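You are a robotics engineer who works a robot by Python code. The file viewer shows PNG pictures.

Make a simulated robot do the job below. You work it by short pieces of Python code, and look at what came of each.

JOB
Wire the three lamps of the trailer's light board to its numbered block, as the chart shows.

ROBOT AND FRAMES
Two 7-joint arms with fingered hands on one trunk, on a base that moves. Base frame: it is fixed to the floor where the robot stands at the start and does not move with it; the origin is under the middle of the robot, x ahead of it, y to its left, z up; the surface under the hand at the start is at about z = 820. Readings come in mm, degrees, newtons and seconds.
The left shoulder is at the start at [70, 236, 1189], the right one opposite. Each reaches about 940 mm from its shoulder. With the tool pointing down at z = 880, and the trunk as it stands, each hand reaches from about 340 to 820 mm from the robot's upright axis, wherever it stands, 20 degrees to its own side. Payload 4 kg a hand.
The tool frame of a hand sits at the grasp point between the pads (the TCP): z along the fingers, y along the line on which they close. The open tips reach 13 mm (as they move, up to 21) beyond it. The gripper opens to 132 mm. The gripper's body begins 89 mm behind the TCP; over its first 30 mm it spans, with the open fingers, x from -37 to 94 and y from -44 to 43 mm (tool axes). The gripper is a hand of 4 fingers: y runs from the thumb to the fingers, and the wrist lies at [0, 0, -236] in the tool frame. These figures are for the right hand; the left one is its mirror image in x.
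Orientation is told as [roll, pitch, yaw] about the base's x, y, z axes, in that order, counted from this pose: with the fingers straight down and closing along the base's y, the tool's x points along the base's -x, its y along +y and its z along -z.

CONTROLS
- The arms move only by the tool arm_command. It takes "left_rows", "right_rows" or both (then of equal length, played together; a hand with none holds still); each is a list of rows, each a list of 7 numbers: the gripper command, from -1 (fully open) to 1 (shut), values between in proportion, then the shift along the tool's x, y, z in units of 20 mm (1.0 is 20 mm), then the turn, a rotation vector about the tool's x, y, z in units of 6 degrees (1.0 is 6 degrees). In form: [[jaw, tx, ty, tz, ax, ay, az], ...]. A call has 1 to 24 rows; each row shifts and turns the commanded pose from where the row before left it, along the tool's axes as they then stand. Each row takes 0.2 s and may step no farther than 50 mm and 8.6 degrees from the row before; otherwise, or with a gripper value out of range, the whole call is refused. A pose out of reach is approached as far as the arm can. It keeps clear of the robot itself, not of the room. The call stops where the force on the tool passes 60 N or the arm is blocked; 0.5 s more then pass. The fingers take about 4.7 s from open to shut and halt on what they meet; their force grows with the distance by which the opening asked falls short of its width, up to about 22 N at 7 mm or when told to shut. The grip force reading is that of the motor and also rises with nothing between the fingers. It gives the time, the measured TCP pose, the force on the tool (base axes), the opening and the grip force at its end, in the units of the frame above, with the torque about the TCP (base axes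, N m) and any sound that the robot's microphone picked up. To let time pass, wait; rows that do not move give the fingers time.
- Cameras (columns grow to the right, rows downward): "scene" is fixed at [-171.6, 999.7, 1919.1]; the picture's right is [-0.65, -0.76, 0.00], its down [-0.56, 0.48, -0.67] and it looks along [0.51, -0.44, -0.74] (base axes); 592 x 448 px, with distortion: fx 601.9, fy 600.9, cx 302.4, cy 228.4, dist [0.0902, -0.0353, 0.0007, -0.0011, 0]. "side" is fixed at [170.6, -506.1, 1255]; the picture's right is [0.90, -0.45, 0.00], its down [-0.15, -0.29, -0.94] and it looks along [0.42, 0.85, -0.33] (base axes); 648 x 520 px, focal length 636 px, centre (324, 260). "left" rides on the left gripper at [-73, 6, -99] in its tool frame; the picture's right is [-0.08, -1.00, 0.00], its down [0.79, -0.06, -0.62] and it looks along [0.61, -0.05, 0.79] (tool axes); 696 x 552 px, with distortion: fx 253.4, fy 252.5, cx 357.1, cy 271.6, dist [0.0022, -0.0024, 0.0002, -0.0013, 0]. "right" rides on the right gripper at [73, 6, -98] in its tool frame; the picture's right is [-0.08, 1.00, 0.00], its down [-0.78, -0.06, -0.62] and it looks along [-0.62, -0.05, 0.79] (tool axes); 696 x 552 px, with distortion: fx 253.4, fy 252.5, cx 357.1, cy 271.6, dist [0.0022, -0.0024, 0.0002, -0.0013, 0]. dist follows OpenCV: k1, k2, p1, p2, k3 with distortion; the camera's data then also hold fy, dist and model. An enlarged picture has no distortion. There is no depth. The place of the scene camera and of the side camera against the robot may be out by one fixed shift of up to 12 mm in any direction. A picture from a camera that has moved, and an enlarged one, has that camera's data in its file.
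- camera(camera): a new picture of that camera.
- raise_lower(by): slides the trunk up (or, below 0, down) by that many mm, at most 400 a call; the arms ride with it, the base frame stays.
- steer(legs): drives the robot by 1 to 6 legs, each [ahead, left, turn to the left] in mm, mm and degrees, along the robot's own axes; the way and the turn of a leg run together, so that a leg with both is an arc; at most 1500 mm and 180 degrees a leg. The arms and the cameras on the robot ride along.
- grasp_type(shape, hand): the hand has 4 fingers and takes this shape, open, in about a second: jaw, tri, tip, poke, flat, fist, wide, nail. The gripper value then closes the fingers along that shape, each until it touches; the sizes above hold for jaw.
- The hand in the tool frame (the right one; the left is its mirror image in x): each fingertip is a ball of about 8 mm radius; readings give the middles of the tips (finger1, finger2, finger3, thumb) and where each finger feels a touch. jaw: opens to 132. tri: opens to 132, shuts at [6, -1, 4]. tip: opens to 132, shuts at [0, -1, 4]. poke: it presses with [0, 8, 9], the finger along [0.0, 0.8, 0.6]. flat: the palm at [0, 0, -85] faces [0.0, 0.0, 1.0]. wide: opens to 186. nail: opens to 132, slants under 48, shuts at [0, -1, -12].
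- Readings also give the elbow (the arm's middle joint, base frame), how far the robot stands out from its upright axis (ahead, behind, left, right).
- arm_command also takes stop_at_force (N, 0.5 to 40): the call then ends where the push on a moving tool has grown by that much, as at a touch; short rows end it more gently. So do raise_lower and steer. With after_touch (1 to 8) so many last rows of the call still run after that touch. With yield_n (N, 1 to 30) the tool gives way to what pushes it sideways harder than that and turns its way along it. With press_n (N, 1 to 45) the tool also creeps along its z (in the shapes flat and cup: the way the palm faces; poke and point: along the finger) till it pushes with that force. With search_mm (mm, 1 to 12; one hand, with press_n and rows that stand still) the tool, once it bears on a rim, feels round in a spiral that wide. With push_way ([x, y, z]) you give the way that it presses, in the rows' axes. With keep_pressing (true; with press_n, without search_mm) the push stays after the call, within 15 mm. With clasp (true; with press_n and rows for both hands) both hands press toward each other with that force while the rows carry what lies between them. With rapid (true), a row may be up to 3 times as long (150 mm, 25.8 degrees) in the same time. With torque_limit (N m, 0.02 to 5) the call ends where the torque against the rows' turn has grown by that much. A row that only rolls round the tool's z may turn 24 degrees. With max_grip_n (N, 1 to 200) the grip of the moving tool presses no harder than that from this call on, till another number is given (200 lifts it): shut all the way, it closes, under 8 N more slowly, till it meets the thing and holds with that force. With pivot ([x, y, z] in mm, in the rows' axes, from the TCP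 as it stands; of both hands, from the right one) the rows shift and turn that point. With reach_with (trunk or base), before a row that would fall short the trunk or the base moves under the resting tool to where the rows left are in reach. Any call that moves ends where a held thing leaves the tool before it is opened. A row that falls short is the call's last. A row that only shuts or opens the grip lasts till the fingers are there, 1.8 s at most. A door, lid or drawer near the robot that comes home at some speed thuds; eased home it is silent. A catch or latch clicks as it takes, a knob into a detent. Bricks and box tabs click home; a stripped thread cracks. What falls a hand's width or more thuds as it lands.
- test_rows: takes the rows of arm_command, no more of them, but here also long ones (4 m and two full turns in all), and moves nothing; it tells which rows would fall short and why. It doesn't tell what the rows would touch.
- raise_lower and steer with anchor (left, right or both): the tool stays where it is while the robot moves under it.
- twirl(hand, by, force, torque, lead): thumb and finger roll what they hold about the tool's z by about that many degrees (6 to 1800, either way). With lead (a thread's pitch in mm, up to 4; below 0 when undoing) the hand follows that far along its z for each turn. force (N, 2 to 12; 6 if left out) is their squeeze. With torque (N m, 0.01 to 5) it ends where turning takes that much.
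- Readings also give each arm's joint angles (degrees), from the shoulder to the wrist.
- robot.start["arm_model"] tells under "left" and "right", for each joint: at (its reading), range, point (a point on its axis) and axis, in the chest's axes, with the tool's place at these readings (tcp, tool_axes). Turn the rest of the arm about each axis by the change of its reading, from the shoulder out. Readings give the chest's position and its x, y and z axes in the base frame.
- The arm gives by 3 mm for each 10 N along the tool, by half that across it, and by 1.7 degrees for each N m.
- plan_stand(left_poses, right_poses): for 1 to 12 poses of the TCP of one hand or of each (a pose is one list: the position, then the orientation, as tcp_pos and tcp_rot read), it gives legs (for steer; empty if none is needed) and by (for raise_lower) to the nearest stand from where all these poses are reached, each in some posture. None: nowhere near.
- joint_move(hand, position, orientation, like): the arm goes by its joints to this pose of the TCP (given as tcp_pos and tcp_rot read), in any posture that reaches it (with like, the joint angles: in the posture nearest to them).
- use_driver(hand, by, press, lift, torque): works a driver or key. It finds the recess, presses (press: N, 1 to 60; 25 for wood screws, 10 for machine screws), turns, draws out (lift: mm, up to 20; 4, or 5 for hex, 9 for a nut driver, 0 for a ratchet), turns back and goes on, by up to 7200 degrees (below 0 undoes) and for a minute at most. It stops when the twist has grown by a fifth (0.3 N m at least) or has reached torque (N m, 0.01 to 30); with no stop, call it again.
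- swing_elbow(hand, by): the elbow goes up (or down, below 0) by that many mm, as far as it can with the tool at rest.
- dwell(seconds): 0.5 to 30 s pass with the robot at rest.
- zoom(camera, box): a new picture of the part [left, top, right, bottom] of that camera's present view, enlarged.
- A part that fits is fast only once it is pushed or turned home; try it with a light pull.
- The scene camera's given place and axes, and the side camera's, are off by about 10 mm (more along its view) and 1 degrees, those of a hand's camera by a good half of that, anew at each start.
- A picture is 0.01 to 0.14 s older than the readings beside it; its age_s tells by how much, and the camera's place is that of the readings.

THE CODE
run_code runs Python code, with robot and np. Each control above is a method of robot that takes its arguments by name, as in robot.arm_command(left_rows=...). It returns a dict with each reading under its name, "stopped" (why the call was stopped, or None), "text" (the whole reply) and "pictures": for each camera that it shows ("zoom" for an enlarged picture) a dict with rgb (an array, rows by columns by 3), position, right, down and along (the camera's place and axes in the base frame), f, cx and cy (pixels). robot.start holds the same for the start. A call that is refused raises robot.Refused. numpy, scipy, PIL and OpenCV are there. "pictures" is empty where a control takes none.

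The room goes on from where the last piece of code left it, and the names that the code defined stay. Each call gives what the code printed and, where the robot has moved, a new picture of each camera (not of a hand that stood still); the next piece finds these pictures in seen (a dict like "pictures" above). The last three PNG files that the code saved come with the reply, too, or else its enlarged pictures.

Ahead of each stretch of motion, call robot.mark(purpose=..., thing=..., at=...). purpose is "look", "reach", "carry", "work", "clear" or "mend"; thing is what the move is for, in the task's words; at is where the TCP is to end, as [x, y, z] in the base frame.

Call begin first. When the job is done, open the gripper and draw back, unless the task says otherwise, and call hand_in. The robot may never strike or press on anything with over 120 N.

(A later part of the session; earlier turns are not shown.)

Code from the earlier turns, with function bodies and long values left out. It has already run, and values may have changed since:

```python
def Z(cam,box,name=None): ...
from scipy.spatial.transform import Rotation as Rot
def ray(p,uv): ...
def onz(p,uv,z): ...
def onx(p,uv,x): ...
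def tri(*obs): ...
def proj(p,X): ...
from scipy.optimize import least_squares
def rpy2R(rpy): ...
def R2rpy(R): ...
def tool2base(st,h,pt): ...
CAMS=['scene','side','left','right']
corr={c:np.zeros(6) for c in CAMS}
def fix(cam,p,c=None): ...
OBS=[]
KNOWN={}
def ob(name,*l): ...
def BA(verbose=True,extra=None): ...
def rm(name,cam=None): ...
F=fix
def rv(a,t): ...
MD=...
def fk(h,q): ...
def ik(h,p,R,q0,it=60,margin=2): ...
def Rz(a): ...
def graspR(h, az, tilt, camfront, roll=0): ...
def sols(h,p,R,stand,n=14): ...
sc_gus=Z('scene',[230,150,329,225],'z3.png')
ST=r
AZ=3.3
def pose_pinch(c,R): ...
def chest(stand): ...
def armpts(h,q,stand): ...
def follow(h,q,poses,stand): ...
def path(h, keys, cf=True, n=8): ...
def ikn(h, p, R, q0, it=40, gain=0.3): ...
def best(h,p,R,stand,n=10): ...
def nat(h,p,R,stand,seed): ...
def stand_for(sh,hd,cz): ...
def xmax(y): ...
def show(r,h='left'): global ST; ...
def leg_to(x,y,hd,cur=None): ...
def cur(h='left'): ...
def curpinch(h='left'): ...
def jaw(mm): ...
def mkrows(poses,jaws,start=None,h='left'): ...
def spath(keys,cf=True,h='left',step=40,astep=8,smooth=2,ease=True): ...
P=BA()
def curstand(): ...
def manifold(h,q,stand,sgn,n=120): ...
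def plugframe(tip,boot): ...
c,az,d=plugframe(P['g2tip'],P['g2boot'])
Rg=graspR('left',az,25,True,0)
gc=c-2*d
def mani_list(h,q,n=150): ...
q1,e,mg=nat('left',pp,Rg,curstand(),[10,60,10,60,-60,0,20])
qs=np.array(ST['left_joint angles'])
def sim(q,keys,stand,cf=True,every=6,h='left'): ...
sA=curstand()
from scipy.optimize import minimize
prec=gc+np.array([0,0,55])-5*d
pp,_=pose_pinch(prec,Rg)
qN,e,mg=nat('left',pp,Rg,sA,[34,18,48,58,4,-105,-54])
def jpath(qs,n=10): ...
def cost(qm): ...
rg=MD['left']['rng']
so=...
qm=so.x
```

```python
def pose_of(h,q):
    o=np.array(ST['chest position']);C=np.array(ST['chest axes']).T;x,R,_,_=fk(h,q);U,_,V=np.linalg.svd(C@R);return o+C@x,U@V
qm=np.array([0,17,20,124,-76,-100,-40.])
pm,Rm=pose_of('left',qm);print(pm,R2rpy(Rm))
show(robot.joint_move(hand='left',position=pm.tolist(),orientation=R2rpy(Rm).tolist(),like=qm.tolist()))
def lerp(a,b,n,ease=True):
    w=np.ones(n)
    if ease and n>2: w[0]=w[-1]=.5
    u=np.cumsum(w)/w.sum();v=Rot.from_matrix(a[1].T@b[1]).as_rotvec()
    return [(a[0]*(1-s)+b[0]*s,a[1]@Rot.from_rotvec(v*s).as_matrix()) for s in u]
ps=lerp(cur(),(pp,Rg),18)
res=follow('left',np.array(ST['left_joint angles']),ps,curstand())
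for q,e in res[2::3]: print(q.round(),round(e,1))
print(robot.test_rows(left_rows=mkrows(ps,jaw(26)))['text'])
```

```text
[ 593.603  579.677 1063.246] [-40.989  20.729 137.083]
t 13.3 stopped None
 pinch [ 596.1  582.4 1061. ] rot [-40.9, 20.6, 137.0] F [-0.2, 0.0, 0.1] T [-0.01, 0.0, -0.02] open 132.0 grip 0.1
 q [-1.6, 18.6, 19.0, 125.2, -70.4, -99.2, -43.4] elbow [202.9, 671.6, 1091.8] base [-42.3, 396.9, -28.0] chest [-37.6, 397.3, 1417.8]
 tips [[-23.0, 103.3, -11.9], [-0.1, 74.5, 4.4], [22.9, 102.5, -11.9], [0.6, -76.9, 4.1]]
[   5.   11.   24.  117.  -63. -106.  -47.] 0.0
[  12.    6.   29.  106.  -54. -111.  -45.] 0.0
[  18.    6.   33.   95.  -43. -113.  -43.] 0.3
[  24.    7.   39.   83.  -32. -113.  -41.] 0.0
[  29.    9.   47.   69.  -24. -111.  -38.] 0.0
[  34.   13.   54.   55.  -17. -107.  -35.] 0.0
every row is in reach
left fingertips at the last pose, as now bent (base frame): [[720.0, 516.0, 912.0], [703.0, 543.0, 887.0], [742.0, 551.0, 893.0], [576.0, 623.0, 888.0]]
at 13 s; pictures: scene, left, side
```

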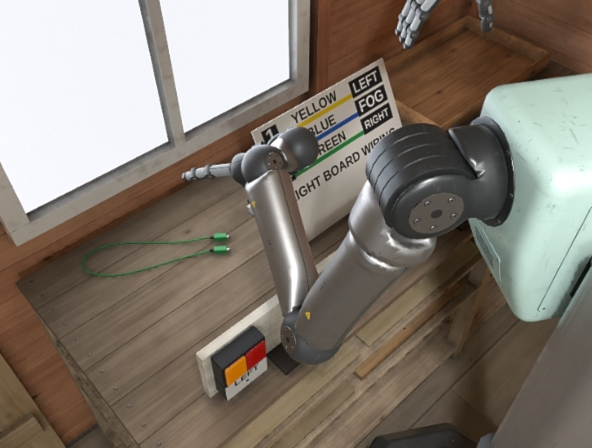

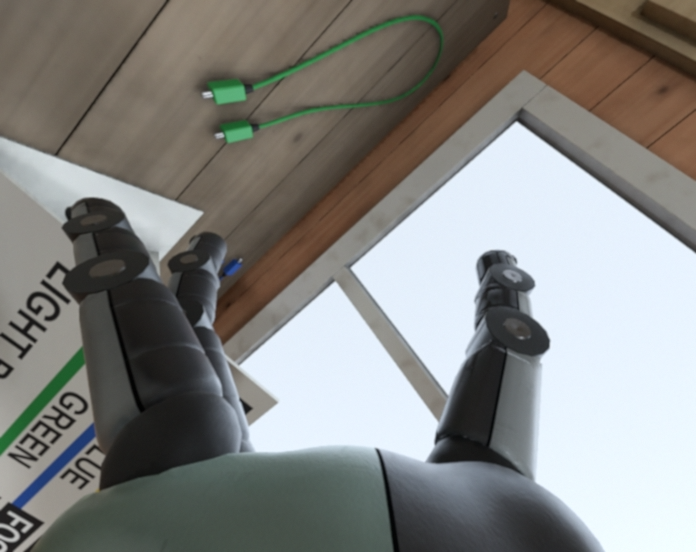

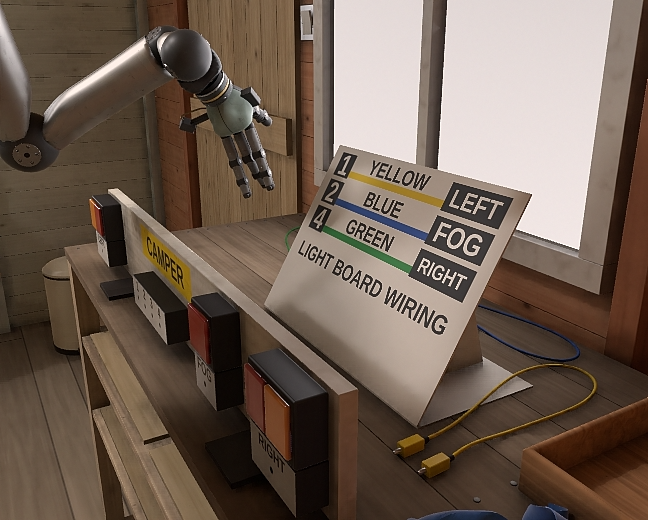

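```python
l_g2=Z('left',[170,60,290,155],'z1.png');l_b2=Z('left',[140,190,260,285],'z2.png')
def run(poses,jaws,h='left',**kw):
    rows=mkrows(poses,jaws,h=h)
    for i in range(0,len(rows),24):
        r=robot.arm_command(**{h+'_rows':rows[i:i+24]},**kw)
        if r['stopped']: break
    return show(r,h)
prec=gc+np.array([0,0,40])-5*d;pp,_=pose_pinch(prec,Rg)
ps=lerp(cur(),(pp,Rg),18);ps=[(p+[0,25*np.sin(np.pi*(i+1)/18),0],R) for i,(p,R) in enumerate(ps)]
r=run(ps,jaw(26));print(prec,R2rpy(Rg))
l_g3=Z('left',[240,110,480,300],'z3.png')
```

```text
t 17.4 stopped None
 pinch [638.3 583.9 871.9] rot [-0.1, -24.9, -122.6] F [0.1, 0.3, 0.0] T [0.01, -0.02, -0.04] open 26.9 grip 0.0
 q [33.3, 12.6, 53.8, 53.6, -19.6, -105.1, -33.6] elbow [356.2, 571.7, 1149.9] base [-42.3, 396.9, -28.0] chest [-36.9, 396.7, 1418.7]
 tips [[-23.0, 103.3, -11.9], [-0.6, 20.5, 5.7], [22.9, 102.5, -11.9], [-0.4, -23.4, 2.5]]
  left joints allow a turn about the tool's z of [190.0, -290.0]
[639.32  583.809 873.   ] [   0.     -25.    -122.564]
at 17 s; pictures: scene, left, side, z1.png, z2.png, z3.png
```

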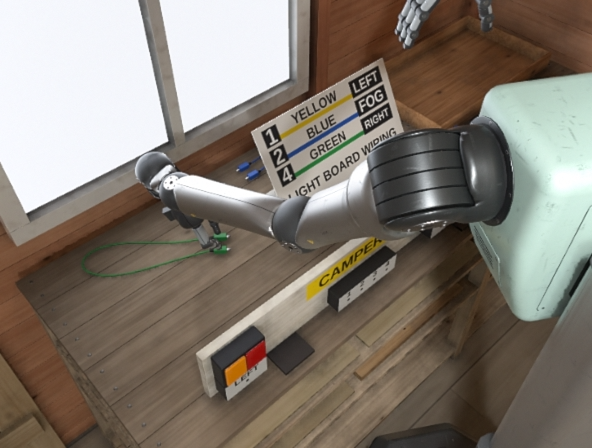

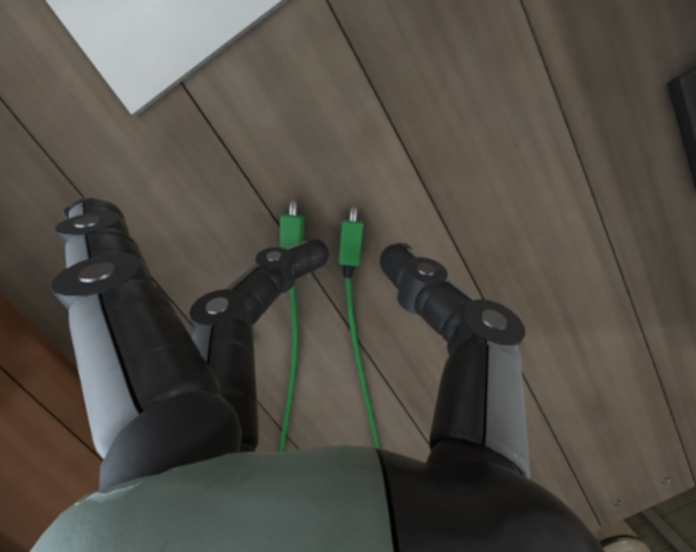

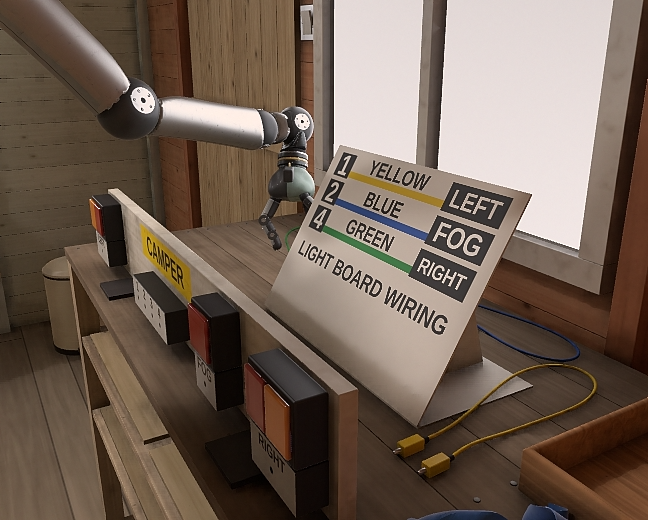

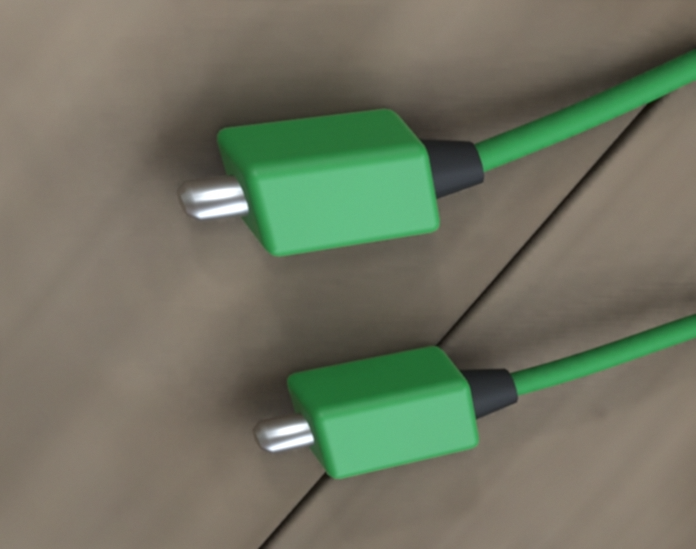

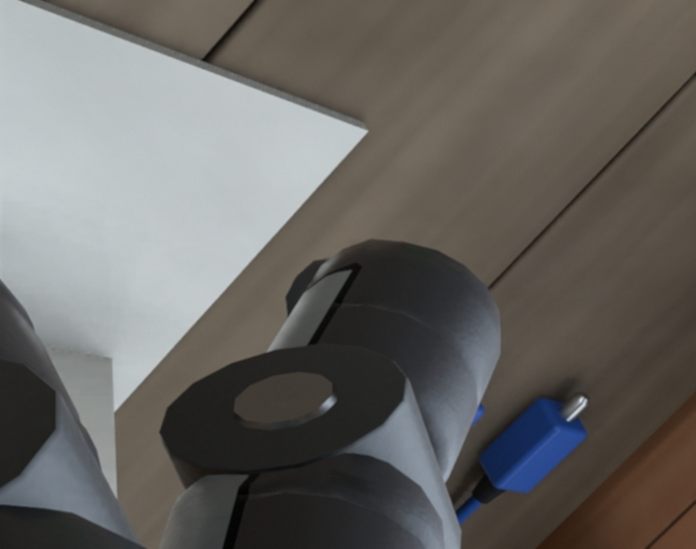

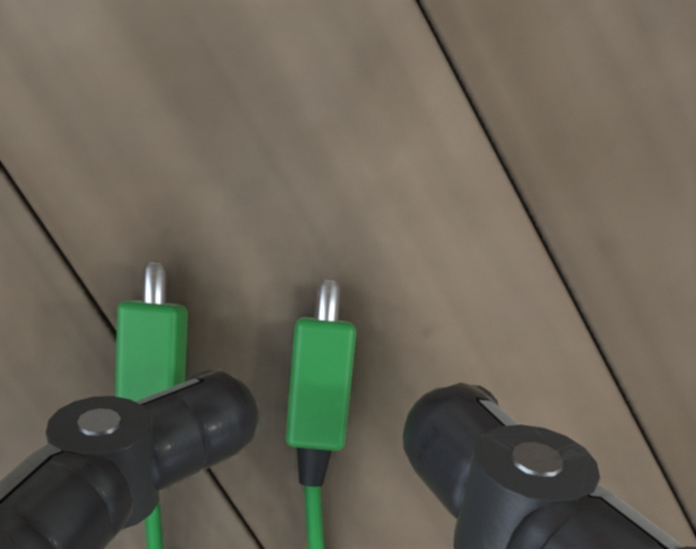

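```python
ob('g2tip',('left',l_g2,(184,201)),('left',l_g3,(329,281)))
ob('g1tip',('left',l_g2,(258,436)),('left',l_g3,(155,263)))
ob('g2boot',('left',l_g2,(480,162)),('left',l_g3,(313,484)))
ob('g1boot',('left',l_g2,(513,385)))
ob('chBL',('left',l_g2,(368,130)),('scene',sc_gus,(99,335)),('left',seen['left'],(131,113.5)))
ob('b1tip',('left',l_b2,(584,398)),('scene',sc_gus,(39,126)))
KNOWN['lf2b']=(tool2base(ST,'left',[0,20.5,5.2]),1.0);ob('lf2b',('left',l_g3,(216,412)))
KNOWN['lthb']=(tool2base(ST,'left',[0,-23.4,3.2]),1.0);ob('lthb',('left',l_g3,(452,433)))
P=BA(False)
for c_ in CAMS: print(c_,corr[c_])
for n in ['g2tip','g2boot','g1tip','g1boot','chBL','b1tip','s4','lf2b','lthb']: print(n,P[n].round(1),KNOWN.get(n))
print(tri((F('left',l_g2),(184,201)),(F('left',l_g3),(329,281))),tri((F('left',l_g2),(480,162)),(F('left',l_g3),(313,484))))
f3=F('left',l_g3)
for z in (835,837,839):
    c_=[onz(f3,uv,z) for uv in [(295,318),(357,322),(346,451),(285,447)]]
    print(z,[round(float(np.linalg.norm(c_[i]-c_[(i+1)%4])),1) for i in range(4)], 'pitch',np.linalg.norm(onz(f3,(329,281),z-7)-onz(f3,(155,263),z-7)))
a=Z('side',[235,160,343,247],'z1.png');b=Z('scene',[150,190,249,265],'z2.png')
```

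```text
scene [-0.748  1.393 -1.819 -0.663 -0.824 -0.793]
side [-0.11  11.414  2.778  0.713  0.122  0.363]
left [ 4.785  0.981 -5.116 -0.311 -0.64  -0.414]
right [ 2.713 -0.579  1.915  0.048 -0.768  0.527]
g2tip [626.3 560.7 829.7] None
g2boot [652.4 601.2 832.2] None
g1tip [658.7 538.6 830.7] None
g1boot [686.  579.2 831.3] None
chBL [ 467.9  601.8 1132.5] None
b1tip [827.5 398.9 838.2] None
s4 [333.2 345.2 866.6] None
lf2b [655.5 572.  871.2] (array([655.775, 572.303, 871.251]), 1.0)
lthb [619.7 595.6 872.9] (array([619.265, 596.69 , 873.135]), 1.0)
(array([626.1, 561.2, 830.8]), [0.1, 0.1]) (array([652.1, 601.1, 833.1]), [0.4, 0.4])
835 [13.9, 29.7, 14.2, 29.6] pitch 39.8341720310151
837 [13.7, 29.3, 14.1, 29.2] pitch 39.37436457114371
839 [13.6, 29.0, 13.9, 28.9] pitch 38.91455711127222
at 17 s; pictures: z1.png, z2.png
```

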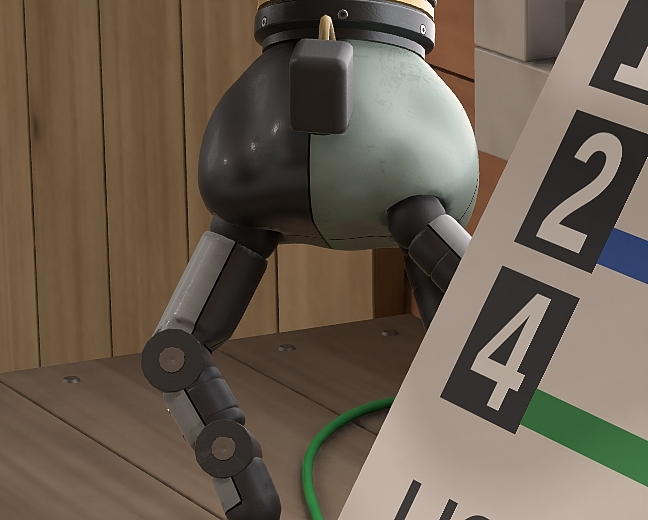

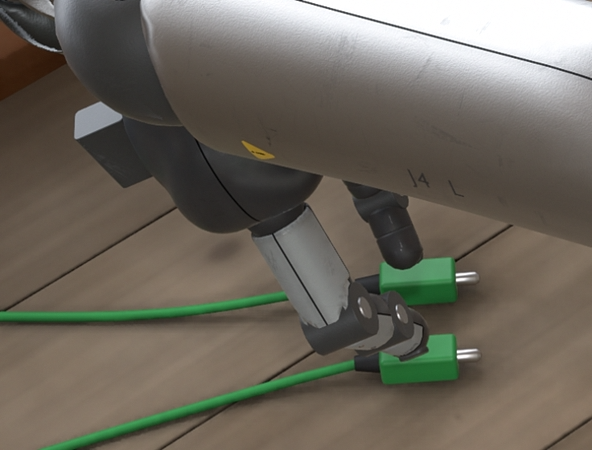

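```python
sc_g3=b;sd_g3=a
rm('chBL');L3=robot.camera(camera='left')['pictures']['left']
ob('chBL',('left',l_b2,(368,130)),('scene',sc_gus,(99,335)),('left',L3,(131,113.5)))
ob('lf2b',('scene',sc_g3,(404,249)));ob('lthb',('side',sd_g3,(254,506)))
P=BA()
f3=F('left',l_g3)
for z in (835,837,839):
    c_=[onz(f3,uv,z) for uv in [(295,318),(357,322),(346,451),(285,447)]]
    print(z,[round(float(np.linalg.norm(c_[i]-c_[(i+1)%4])),1) for i in range(4)], 'pitch',np.linalg.norm(onz(f3,(329,281),z-7)-onz(f3,(155,263),z-7)))
print(KNOWN['lf2b'],KNOWN['lthb'])
```

```text
scene [-7.22  6.52 -6.99 -0.47 -0.56 -0.96]
side [ 0.33  5.64 -0.77  0.3   0.16  0.31]
left [ 2.45  1.39 -6.16 -0.3  -0.38 -0.14]
right [-0.62 -1.21  0.83 -0.18 -0.68  0.48]
b1tip [831.6 396.7 834.2] [('le', 0.3), ('sc', 0.4)]
bLB [363.2 805.3 972.8] [('sc', 0.5), ('si', 0.5), ('le', 0.5)]
bLF [344.6 803.6 972.9] [('sc', 0.4), ('si', 0.3), ('le', 0.6)]
bRB [412.  -92.6 967.1] [('sc', 1.0), ('si', 1.3), ('ri', 0.5), ('ri', 0.3)]
bRF [392.5 -92.9 967.6] [('sc', 0.3), ('si', 0.6), ('ri', 0.5), ('ri', 0.2)]
chBL [720.2 446.5 824.4] [('le', 0.2), ('sc', 0.3), ('le', 0.1)]
chFL [528.3 435.1 826.1] [('sc', 0.9), ('ri', 0.5), ('le', 2.0), ('si', 0.9), ('le', 1.5), ('ri', 0.7)]
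chFR [554.2  15.7 822.6] [('sc', 1.9), ('si', 0.9), ('ri', 0.4), ('le', 0.5), ('ri', 0.4)]
chTL [ 676.   444.3 1085.6] [('sc', 2.1), ('si', 3.6)]
chTR [ 703.8   24.7 1084.2] [('si', 0.3), ('ri', 0.1)]
g1boot [687.6 579.  828.2] [('ri', 0.5), ('sc', 0.3), ('le', 0.2)]
g1tip [660.2 537.8 827.4] [('le', 1.5), ('ri', 0.5), ('sc', 0.3), ('le', 0.3), ('le', 0.4)]
g2boot [654.  601.3 828.7] [('le', 1.5), ('ri', 0.6), ('sc', 0.4), ('le', 0.3), ('le', 0.1)]
g2tip [627.  560.4 827.6] [('sc', 0.6), ('ri', 0.4), ('le', 1.4), ('ri', 0.5), ('sc', 0.3), ('le', 0.2), ('le', 0.4)]
lblL [ 697.4   45.4 1075.1] [('si', 0.3), ('ri', 0.2)]
lblR [630.7  41.4 955.9] [('si', 0.7), ('ri', 0.4)]
lblR2 [642.  146.1 993.2] [('si', 1.4), ('ri', 0.5), ('sc', 2.6)]
lf1 [ 435.   454.8 1205.9] [('si', 0.3), ('sc', 0.4)]
lf2 [ 412.1  455.1 1205.9] [('si', 0.3), ('sc', 0.5)]
lf2b [656.8 571.3 871.7] [('le', 0.2), ('sc', 0.2)]
lf3 [ 389.1  455.5 1206.2] [('si', 0.1), ('sc', 0.5)]
lth [ 411.5  303.8 1206.8] [('si', 0.1), ('sc', 0.6)]
lthb [621.2 595.  874.5] [('le', 0.5), ('si', 0.6)]
nailL1 [383.7 927.6 824.5] [('le', 0.2), ('sc', 0.4)]
nailL2 [334.2 924.6 824.6] [('le', 0.1), ('sc', 0.2)]
nailR [ 538.6 -110.2  819.1] [('sc', 0.3), ('si', 0.3), ('ri', 0.5), ('le', 1.1), ('ri', 0.7)]
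rf1 [ 461.9  115.5 1123.9] [('si', 0.2), ('sc', 0.7)]
rf2 [ 484.8  115.6 1123.9] [('si', 0.2), ('sc', 0.5)]
rf3 [ 507.9  115.4 1123.7] [('si', 0.2), ('sc', 0.6)]
rth [ 483.8  -34.2 1124.5] [('si', 0.3)]
s1 [326.6 463.6 866.4] [('sc', 0.3), ('si', 0.2)]
s2 [328.7 424.1 866. ] [('sc', 0.3), ('si', 0.2)]
s3 [330.7 384.1 866. ] [('sc', 0.1), ('si', 0.1)]
s4 [333.  344.3 865.5] [('sc', 0.2), ('si', 0.1)]
sF [342.8 154.4 864.9] [('sc', 0.3), ('si', 0.1)]
sL [312.  738.6 868.3] [('sc', 0.1), ('si', 0.1)]
sR [352.7 -30.3 863.8] [('sc', 0.5), ('si', 0.1)]
y1boot [550.5 -11.  825.5] [('sc', 1.1), ('si', 0.5), ('ri', 0.1), ('le', 0.3), ('ri', 0.6)]
y1tip [501.8 -16.2 825.7] [('sc', 0.4), ('si', 0.7), ('ri', 0.3), ('le', 0.3), ('ri', 0.6)]
y2boot [554.9 -51.2 825.6] [('sc', 0.9), ('si', 0.3), ('ri', 0.1), ('le', 0.3), ('ri', 0.5)]
y2tip [506.3 -56.8 825.4] [('sc', 0.6), ('si', 0.6), ('ri', 0.5), ('le', 0.5), ('ri', 0.1)]
835 [14.0, 29.9, 14.3, 29.7] pitch 40.025648711945045
837 [13.8, 29.5, 14.2, 29.4] pitch 39.566369416281596
839 [13.6, 29.1, 14.0, 29.0] pitch 39.1070901206182
(array([655.775, 572.303, 871.251]), 1.0) (array([619.265, 596.69 , 873.135]), 1.0)
at 17 s; pictures: none, as the robot has not moved
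```

```python
TOOLPTS={'lf2b','lthb'}
LEVEL=[['s1','s2','s3','s4','sF','sL','sR'],['g1tip','g2tip','g1boot','g2boot','y1tip','y2tip','y1boot','y2boot','b1tip','b2tip','b1boot','b2boot'],['bLB','bLF','bRB','bRF'],['nailL1','nailL2','nailR'],['chFL','chFR'],['chTL','chTR']]
DIST=[('s1','s4',120,.3),('s1','s2',40,.2),('s2','s3',40,.2),('g1tip','g2tip',40,.25),('y1tip','y2tip',40,.4)]
def BA(verbose=True,only=None):
    names=sorted({o[0] for o in OBS});X0=[]
    for n in names:
        l=[(fix(o[1],o[2]),o[3]) for o in OBS if o[0]==n]
        if n in KNOWN: X0.append(KNOWN[n][0])
        elif len(l)==1: X0.append(onz(l[0][0],l[0][1],828))
        else: X0.append(tri(*l)[0])
    idx={n:i for i,n in enumerate(names)};pre=[];shots=[None]
    for n,cam,p,uv in OBS:
        q=fix(cam,p,np.zeros(6));o,d=ray(q,uv);M=np.array([q['right'],q['down'],q['along']]).T
        dc=M.T@d;a=np.cross(dc,[0,1,0]);a/=np.linalg.norm(a);b=np.cross(dc,a);k=0
        if cam in('left','right') and n not in TOOLPTS:
            k=next((i for i,s in enumerate(shots) if s is not None and np.linalg.norm(s-o)<1.0),None)
            if k is None: shots.append(o);k=len(shots)-1
        pre.append((idx[n],CAMS.index(cam),o,M,a,b,1.2/p['f'],k))
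    I,C,O,MM,A,B,SG,K=[np.array([q[i] for q in pre]) for i in range(8)];ns=len(shots)-1;nx=24+6*ns
    def res(x,raw=False):
        cs=x[:24].reshape(4,6);sh=np.vstack([np.zeros(6),x[24:nx].reshape(-1,6)]);X=x[nx:].reshape(-1,3)
        tot=cs[C]+sh[K]
        v=np.einsum('nji,nj->ni',MM,X[I]-O)-tot[:,:3]
        v=Rot.from_rotvec(-np.radians(tot[:,3:])).apply(v)
        e=np.stack([(v*A).sum(1),(v*B).sum(1)],1)
        if raw: return e
        s=np.sqrt((SG*np.linalg.norm(v,axis=1))**2+0.3**2)
        r=[(e/s[:,None]).ravel(),(sh[1:]/[.8,.8,.8,.08,.08,.08]).ravel()]
        for i,c in enumerate(CAMS): r.append(cs[i]/(np.array([10,10,14,.8,.8,.8]) if i<2 else np.array([4,4,5,.45,.45,.45])))
        for n,(Pk,s_) in KNOWN.items():
            if n in idx: r.append((X[idx[n]]-Pk)/s_)
        for g in LEVEL:
            z=X[[idx[n] for n in g if n in idx],2];r.append((z-z.mean())/.4)
        r.append([(np.linalg.norm(X[idx[a]]-X[idx[b]])-L)/s_ for a,b,L,s_ in DIST])
        return np.concatenate(r)
    sol=least_squares(res,np.concatenate([np.concatenate([corr[c] for c in CAMS]),np.zeros(6*ns),np.array(X0).ravel()]),loss='soft_l1',f_scale=2)
    for i,c in enumerate(CAMS): corr[c]=sol.x[6*i:6*i+6]
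    P={n:sol.x[nx+3*i:nx+3+3*i] for n,i in idx.items()}
    if verbose:
        for c in CAMS: print(c,corr[c].round(2))
        print('last shots',sol.x[24:nx].reshape(-1,6)[-(3 if only else 20):].round(2))
        e=res(sol.x,True)
        for n in (only or names): print(n,P[n].round(1),[(o[1][:2],round(float(np.linalg.norm(e[k])),1)) for k,o in enumerate(OBS) if o[0]==n])
    return P
P=BA()
```

```text
scene [ -6.58  12.68 -10.01  -0.21  -0.56  -1.13]
side [ 1.65  1.85 -1.45  0.08  0.09  0.12]
left [ 2.88  1.96 -5.98 -0.16 -0.28 -0.17]
right [-1.64 -2.19 -1.11 -0.47 -0.65  0.33]
last shots [[-0.16  0.12  0.43 -0.04 -0.04  0.03]
 [ 0.65  0.45  0.3  -0.04  0.07  0.06]
 [-1.24  0.22  0.08 -0.02 -0.07 -0.06]
 [ 0.1  -0.21 -0.46  0.02  0.02 -0.02]
 [-0.71 -0.16 -0.19  0.04 -0.02 -0.02]
 [-0.26 -0.38 -0.22  0.01 -0.01  0.  ]]
b1tip [839.3 392.9 827.7] [('le', 0.2), ('sc', 0.3)]
bLB [361.9 805.5 970.1] [('sc', 0.2), ('si', 0.7), ('le', 0.1)]
bLF [343.1 803.8 970.1] [('sc', 0.2), ('si', 0.4), ('le', 0.3)]
bRB [412.2 -93.3 969.9] [('sc', 1.0), ('si', 0.9), ('ri', 0.4), ('ri', 0.3)]
bRF [392.8 -93.9 970. ] [('sc', 0.3), ('si', 0.2), ('ri', 0.2), ('ri', 0.1)]
chBL [719.5 447.1 825.2] [('le', 0.1), ('sc', 0.2), ('le', 0.1)]
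chFL [528.5 434.7 825. ] [('sc', 0.9), ('ri', 0.5), ('le', 0.4), ('si', 0.7), ('le', 0.4), ('ri', 0.4)]
chFR [554.6  14.3 824.8] [('sc', 2.1), ('si', 0.7), ('ri', 0.3), ('le', 0.7), ('ri', 0.6)]
chTL [ 675.7  445.2 1086.4] [('sc', 1.9), ('si', 4.6)]
chTR [ 703.    23.9 1086.4] [('si', 0.2), ('ri', 0.0)]
g1boot [687.4 579.2 827.7] [('ri', 0.5), ('sc', 0.2), ('le', 0.2)]
g1tip [659.9 538.1 827.6] [('le', 0.2), ('ri', 0.6), ('sc', 0.2), ('le', 0.2), ('le', 0.2)]
g2boot [653.9 601.6 827.8] [('le', 0.2), ('ri', 0.6), ('sc', 0.2), ('le', 0.4), ('le', 0.2)]
g2tip [626.8 560.5 827.5] [('sc', 0.4), ('ri', 0.3), ('le', 0.2), ('ri', 0.5), ('sc', 0.4), ('le', 0.2), ('le', 0.2)]
lblL [ 696.6   44.5 1077.3] [('si', 0.2), ('ri', 0.1)]
lblR [630.3  40.2 958. ] [('si', 0.7), ('ri', 0.3)]
lblR2 [642.3 145.6 994.3] [('si', 1.3), ('ri', 0.3), ('sc', 3.0)]
lf1 [ 434.3  455.2 1205.6] [('si', 0.1), ('sc', 0.4)]
lf2 [ 411.4  455.4 1205.5] [('si', 0.2), ('sc', 0.5)]
lf2b [656.5 571.8 871.6] [('le', 0.1), ('sc', 0.3)]
lf3 [ 388.4  455.8 1205.7] [('si', 0.1), ('sc', 0.4)]
lth [ 411.   303.8 1207.1] [('si', 0.1), ('sc', 0.7)]
lthb [620.8 595.5 873.6] [('le', 0.2), ('si', 0.2)]
nailL1 [382.4 927.5 821.3] [('le', 0.2), ('sc', 0.4)]
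nailL2 [332.8 924.4 821.3] [('le', 0.2), ('sc', 0.3)]
nailR [ 539.4 -111.6  821.5] [('sc', 0.2), ('si', 0.3), ('ri', 0.5), ('le', 0.8), ('ri', 0.5)]
rf1 [ 461.9  115.2 1125. ] [('si', 0.2), ('sc', 0.4)]
rf2 [ 484.8  115.4 1125. ] [('si', 0.1), ('sc', 0.3)]
rf3 [ 507.9  115.3 1124.9] [('si', 0.1), ('sc', 0.3)]
rth [ 484.1  -34.1 1126.1] [('si', 0.1)]
s1 [326.1 463.  865.5] [('sc', 0.2), ('si', 0.1)]
s2 [328.3 423.1 865.5] [('sc', 0.2), ('si', 0.1)]
s3 [330.4 383.1 865.5] [('sc', 0.1), ('si', 0.0)]
s4 [332.7 343.2 865.4] [('sc', 0.1), ('si', 0.1)]
sF [343.  153.2 865.6] [('sc', 0.2), ('si', 0.1)]
sL [311.  738.3 865.6] [('sc', 0.1), ('si', 0.5)]
sR [353.2 -31.8 865.5] [('sc', 0.2), ('si', 0.0)]
y1boot [550.9 -12.5 827.7] [('sc', 1.0), ('si', 0.3), ('ri', 0.1), ('le', 0.1), ('ri', 0.5)]
y1tip [502.3 -17.8 827.6] [('sc', 0.3), ('si', 0.8), ('ri', 0.3), ('le', 0.2), ('ri', 0.5)]
y2boot [555.4 -52.5 827.8] [('sc', 0.7), ('si', 0.3), ('ri', 0.1), ('le', 0.2), ('ri', 0.3)]
y2tip [506.8 -58.  827.7] [('sc', 0.8), ('si', 0.5), ('ri', 0.6), ('le', 0.3), ('ri', 0.3)]
at 17 s; pictures: none, as the robot has not moved
```

```python
c,az,d=plugframe(P['g2tip'],P['g2boot']);print(c,az)
Rg=graspR('left',az,25,True,0);gc=c-2*d;gc[2]=829.8
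r=run(lerp(cur(),pose_pinch(gc+[0,0,10],Rg),3),jaw(23))
r=run(lerp(cur(),pose_pinch(gc,Rg),4,False),jaw(23),stop_at_force=3);print(gc)
l_g4=Z('left',[240,130,480,320],'z1.png');b=Z('scene',[160,200,259,275],'z2.png')
```

```text
[640.321 581.051 827.668] 236.5462894107848
t 18.5 stopped None
 pinch [644.3 580.  839.1] rot [0.3, -25.3, -123.2] F [0.1, 0.2, 0.2] T [0.01, -0.04, 0.01] open 23.4 grip 0.0
 q [34.3, 16.3, 51.7, 42.8, -18.5, -97.6, -34.7] elbow [363.7, 587.1, 1161.5] base [-42.3, 396.9, -28.0] chest [-37.0, 396.8, 1418.7]
 tips [[-23.0, 103.3, -12.8], [0.9, 18.2, 5.2], [23.5, 102.4, -11.9], [0.7, -21.6, 2.9]]
  left joints allow a turn about the tool's z of [170.0, -270.0]
t 20.1 stopped stopped in row 4 (left hand): the force on the tool changed by as much as was asked; the commanded pose now lies on the row's line, as far along as the tool got
 pinch [641.2 583.9 830.7] rot [-0.2, -24.9, -123.5] F [-0.1, -0.8, 2.0] T [0.05, 0.02, 0.03] open 23.6 grip 0.1
 q [33.9, 16.8, 51.0, 41.5, -18.5, -96.4, -34.9] elbow [360.1, 588.1, 1161.1] base [-42.3, 396.9, -28.0] chest [-37.4, 396.5, 1418.8]
 tips [[-23.0, 103.3, -12.8], [0.9, 18.2, 5.2], [23.5, 102.4, -11.9], [0.7, -21.6, 2.9]]
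  left_touch [None, None, None, [6.7, -22.9, 13.5]]
  left joints allow a turn about the tool's z of [170.0, -270.0]
  stopped in row 4 (left hand) the force on the tool changed by as much as was asked; the commanded pose now lies on the row's line, as far along as the tool got
[641.424 582.719 829.8  ]
at 20 s; pictures: scene, left, side, z1.png, z2.png
```

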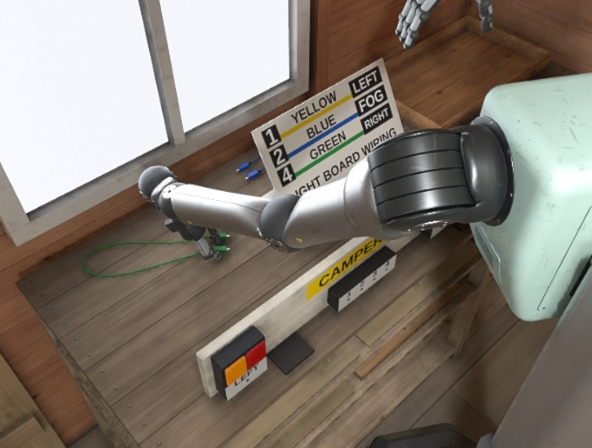

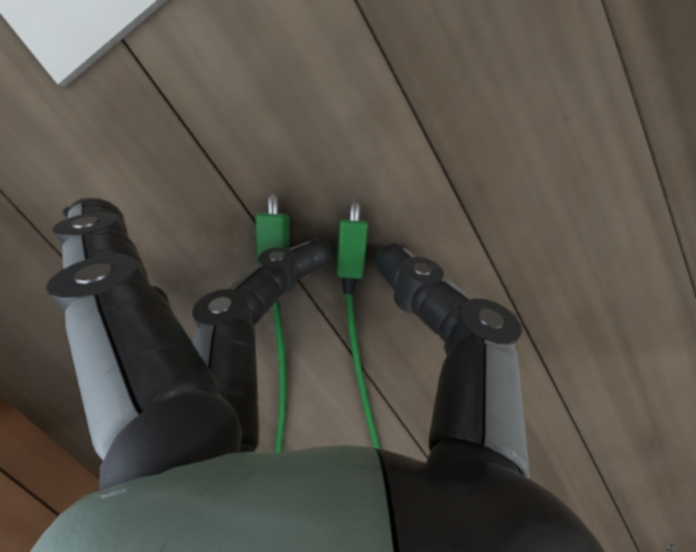

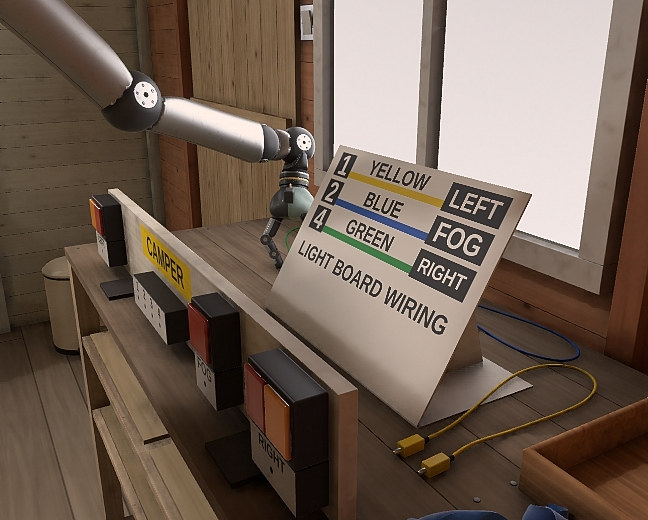

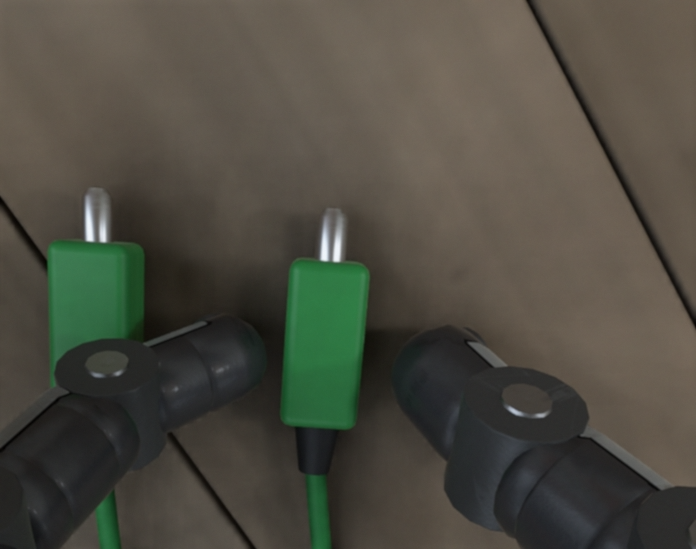

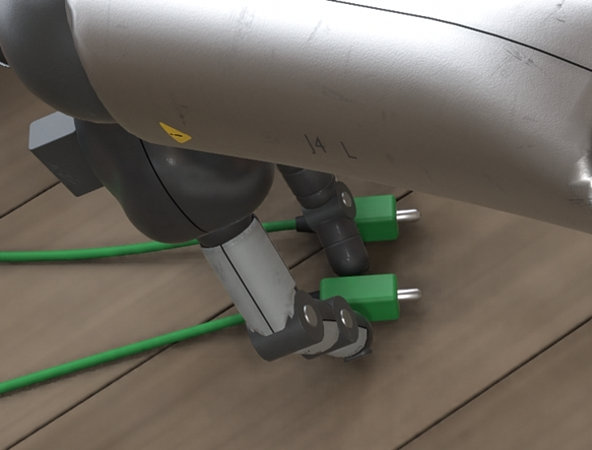

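```python
def rel(dv,j,n=1,h='left',still=0,**kw):
    p,R=cur(h);t=(R.T@np.array(dv,float)/20/n).tolist()
    return show(robot.arm_command(**{h+'_rows':[[j]+t+[0,0,0]]*n+[[j,0,0,0,0,0,0]]*still},**kw),h)
r=show(robot.arm_command(left_rows=[[1,0,0,0,0,0,0]]*2))
STg=r
l_g5=Z('left',[240,130,480,320],'z1.png');b=Z('scene',[160,200,259,275],'z2.png')
```

```text
t 21.8 stopped None
 pinch [641.2 583.7 830.9] rot [-0.1, -24.8, -123.5] F [1.2, 0.5, 1.8] T [0.02, -0.02, 0.0] open 9.4 grip 10.6
 q [33.8, 16.7, 51.1, 41.8, -18.6, -96.5, -34.9] elbow [363.8, 589.7, 1159.5] base [-42.3, 396.9, -28.0] chest [-37.2, 396.7, 1418.8]
 tips [[-22.9, 89.8, -2.5], [0.4, 12.2, 4.6], [22.8, 89.9, -1.9], [-0.2, -13.3, 2.8]]
  left_mean force [-0.65, 0.22, 2.52]
  left_touch [None, [-0.4, 7.2, 5.4], [25.7, 90.1, 5.1], [1.3, -8.1, 5.0]]
  right_mean force [0.02, -0.14, 0.05]
  left joints allow a turn about the tool's z of [170.0, -270.0]
at 22 s; pictures: scene, left, side, z1.png, z2.png
```

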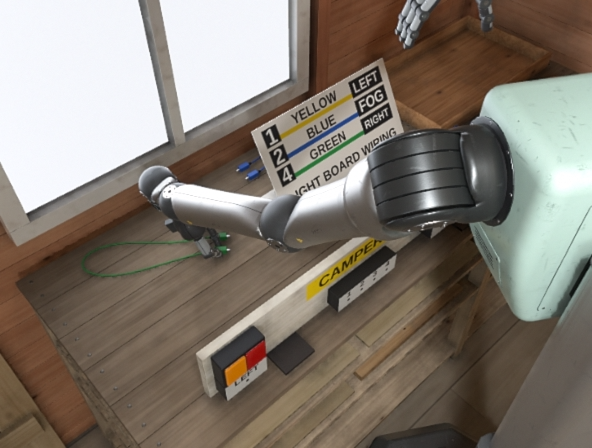

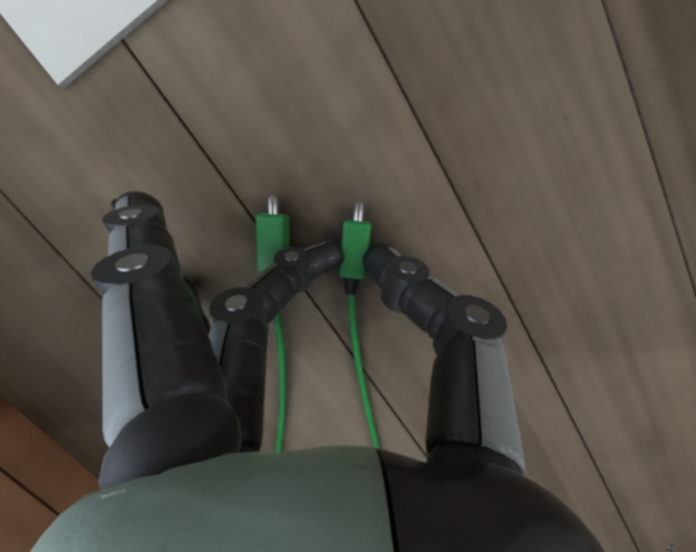

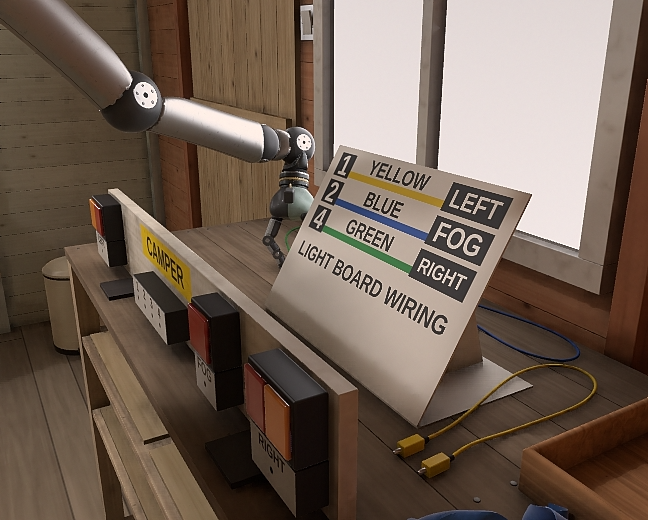

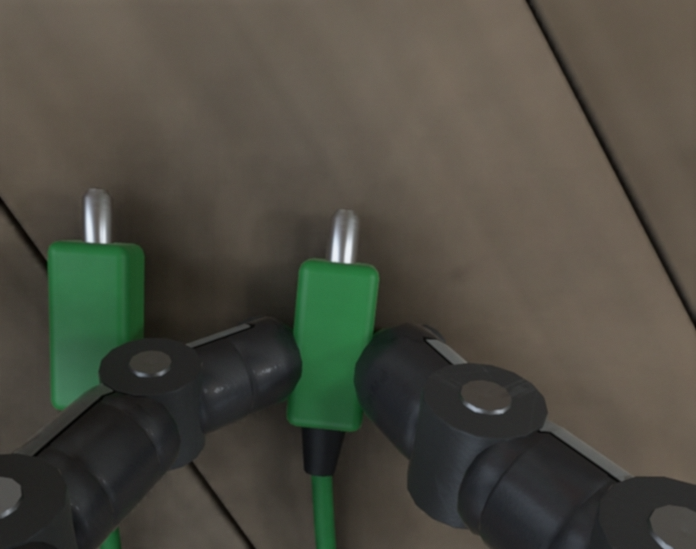

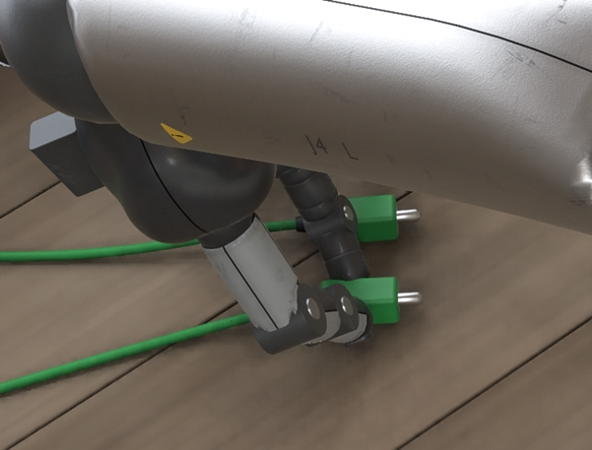

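```python
def totool(X,st=None,h='left'):
    st=st or ST;return rpy2R(st[h+'_tcp_rot']).T@(np.array(X)-np.array(st[h+'_tcp_pos']))
f5=F('left',l_g5)
tipT=totool(onz(f5,(346,210),827.3));bootT=totool(onz(f5,(320,474),827.3));print(tipT,bootT,np.linalg.norm(tipT-bootT))
robot.mark(purpose='carry',thing='green plug to socket 4',at=[270,340,872])
c0=curpinch()
keys=[(c0,az,25,0),(c0+[-5,0,60],az+5,25,0),([560,560,1040],330,25,0)]
sim(ST['left_joint angles'],keys,curstand(),every=4)
r=run(spath(keys,step=25,astep=7),1)
l_g6=Z('left',[240,130,480,320],'z1.png')
```

```text
[-22.195  -2.798  18.743] [23.16  -1.434 -2.217] 49.98294730269771
      [622. 581. 921.] [  30.    3.   60.   76.  -14. -111.  -23.] 0.0 el [ 320.  522. 1130.]
      [595. 573. 975.] [  26.   -8.   60.  100.   -4. -112.   -5.] 0.0 el [ 269.  474. 1114.]
      [ 569.  565. 1025.] [  16.  -13.   50.  120.    4. -109.   24.] 0.0 el [ 208.  465. 1096.]
      [ 559.  561. 1044.] [  11.  -12.   43.  125.    5. -108.   39.] 0.0 el [ 184.  482. 1086.]
t 26.4 stopped None
 pinch [ 558.5  562.1 1040.1] rot [0.1, -25.0, -30.0] F [0.0, -0.2, 0.9] T [0.05, -0.03, 0.0] open 9.5 grip 9.6
 q [6.3, -6.6, 35.1, 126.0, 20.1, -108.2, 33.7] elbow [176.2, 522.4, 1076.0] base [-42.3, 396.9, -28.0] chest [-38.7, 397.2, 1418.9]
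 tips [[-23.2, 77.7, 4.0], [0.4, 12.2, 4.6], [22.9, 86.8, 0.2], [-0.2, -13.3, 2.8]]
  left_touch [None, [-0.3, 6.8, 4.9], None, [0.2, -7.3, 3.4]]
  left joints allow a turn about the tool's z of [60.0, -150.0]
at 27 s; pictures: scene, left, side, z1.png
```

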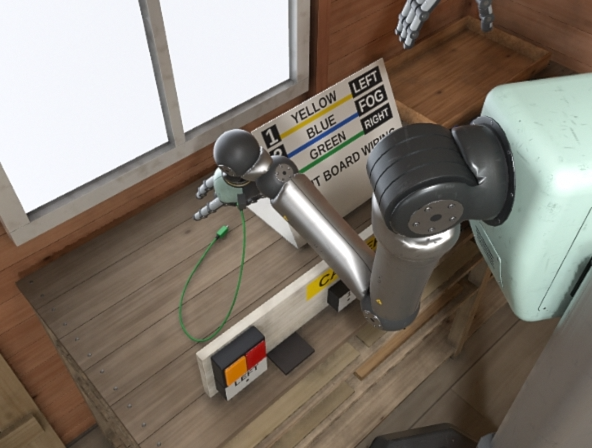

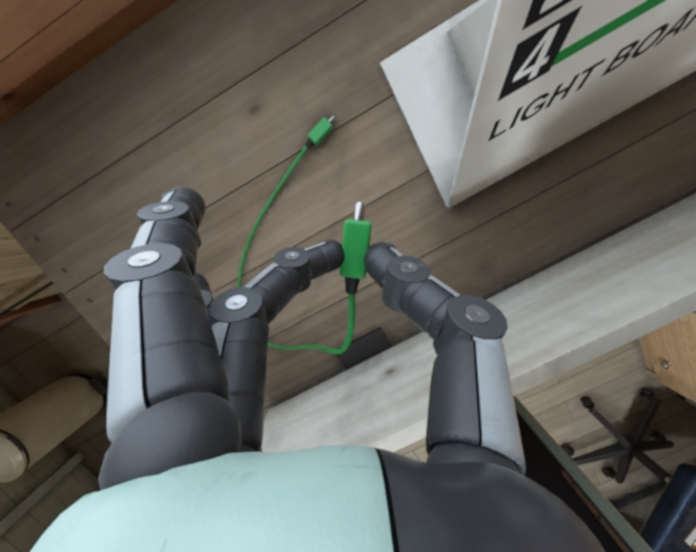

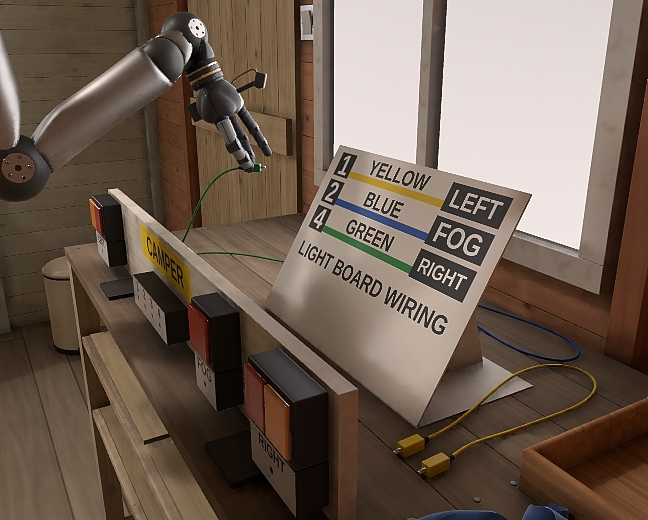

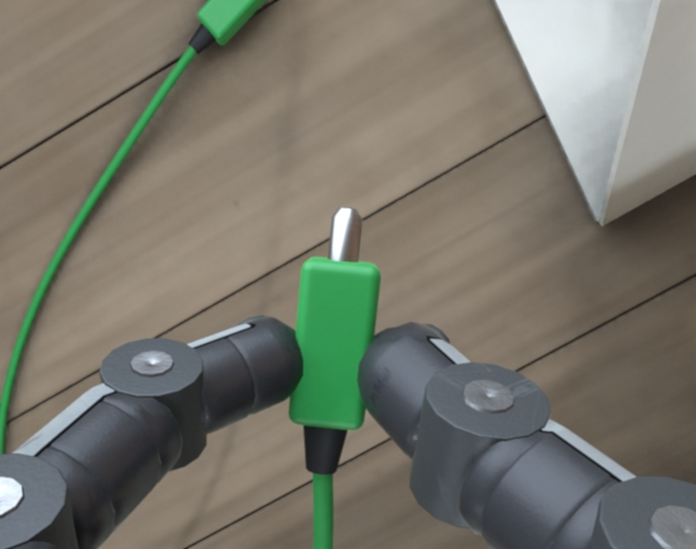

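```python
def ZP(cam,X,w,name=None):
    pic=robot.camera(camera=cam)['pictures'][cam];H,W=pic['rgb'].shape[:2]
    u,v=proj(F(cam,pic),X);hh=w*H/W
    l=int(np.clip(u-w/2,0,W-w));t=int(np.clip(v-hh/2,0,H-hh))
    return Z(cam,[l,t,l+int(w),t+int(hh)],name)
a=ZP('side',curpinch(),70,'z1.png')
print(proj(F('side',a),tool2base(ST,'left',tipT)),proj(F('side',a),tool2base(ST,'left',bootT)))
b=ZP('right',curpinch(),110,'z2.png')
print(proj(F('right',b),tool2base(ST,'left',tipT)),proj(F('right',b),tool2base(ST,'left',bootT)))
```

```text
[465.494 291.429] [210.536 288.445]
[308.093 422.382] [466.152 135.241]
at 27 s; pictures: z1.png, z2.png
```

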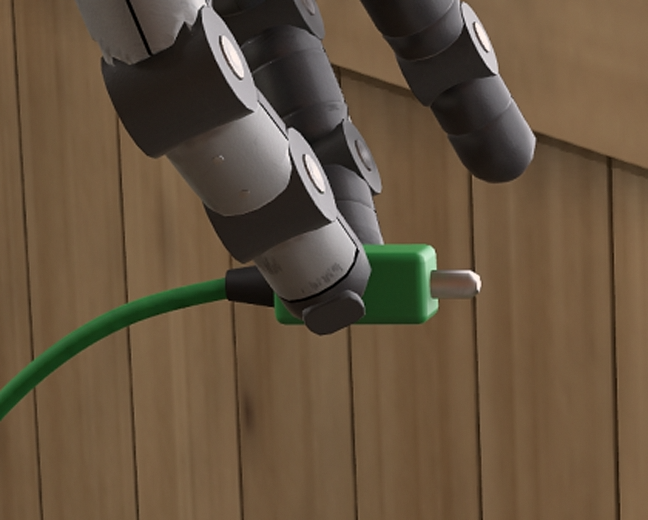

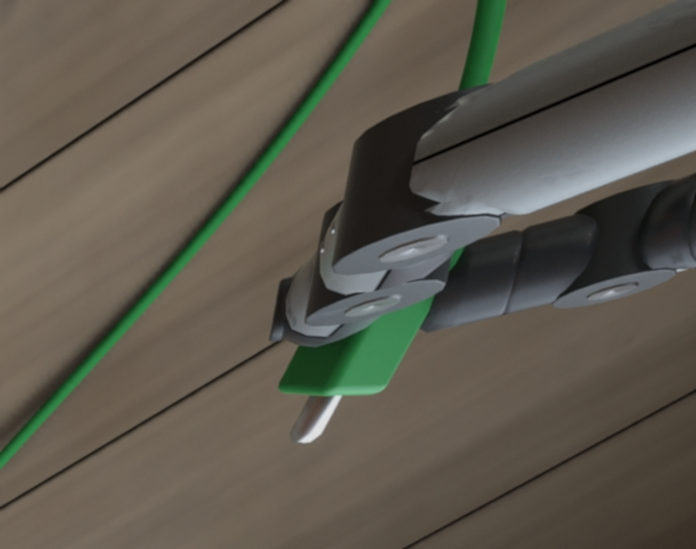

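```python
sd_h1=a;r_h1=b;ST_h1=ST
r=show(robot.steer(legs=[leg_to(-345,190,-28)]))
```

```text
t 29.4 stopped None
 pinch [ 257.5  356.7 1041.9] rot [0.1, -25.2, -29.8] F [0.0, -0.1, -0.3] T [-0.02, 0.02, -0.03] open 9.5 grip 9.8
 q [6.3, -6.7, 35.0, 126.1, 20.1, -108.3, 33.7] elbow [-126.3, 317.1, 1075.4] base [-341.5, 191.3, -27.6] chest [-338.8, 187.9, 1417.9]
 tips [[-23.2, 77.7, 4.0], [0.4, 12.2, 4.6], [22.9, 86.8, 0.2], [-0.2, -13.3, 2.8]]
  left_touch [None, [0.6, 7.4, 5.3], None, [-0.2, -7.4, 4.1]]
at 30 s; pictures: scene, right, left, side
```

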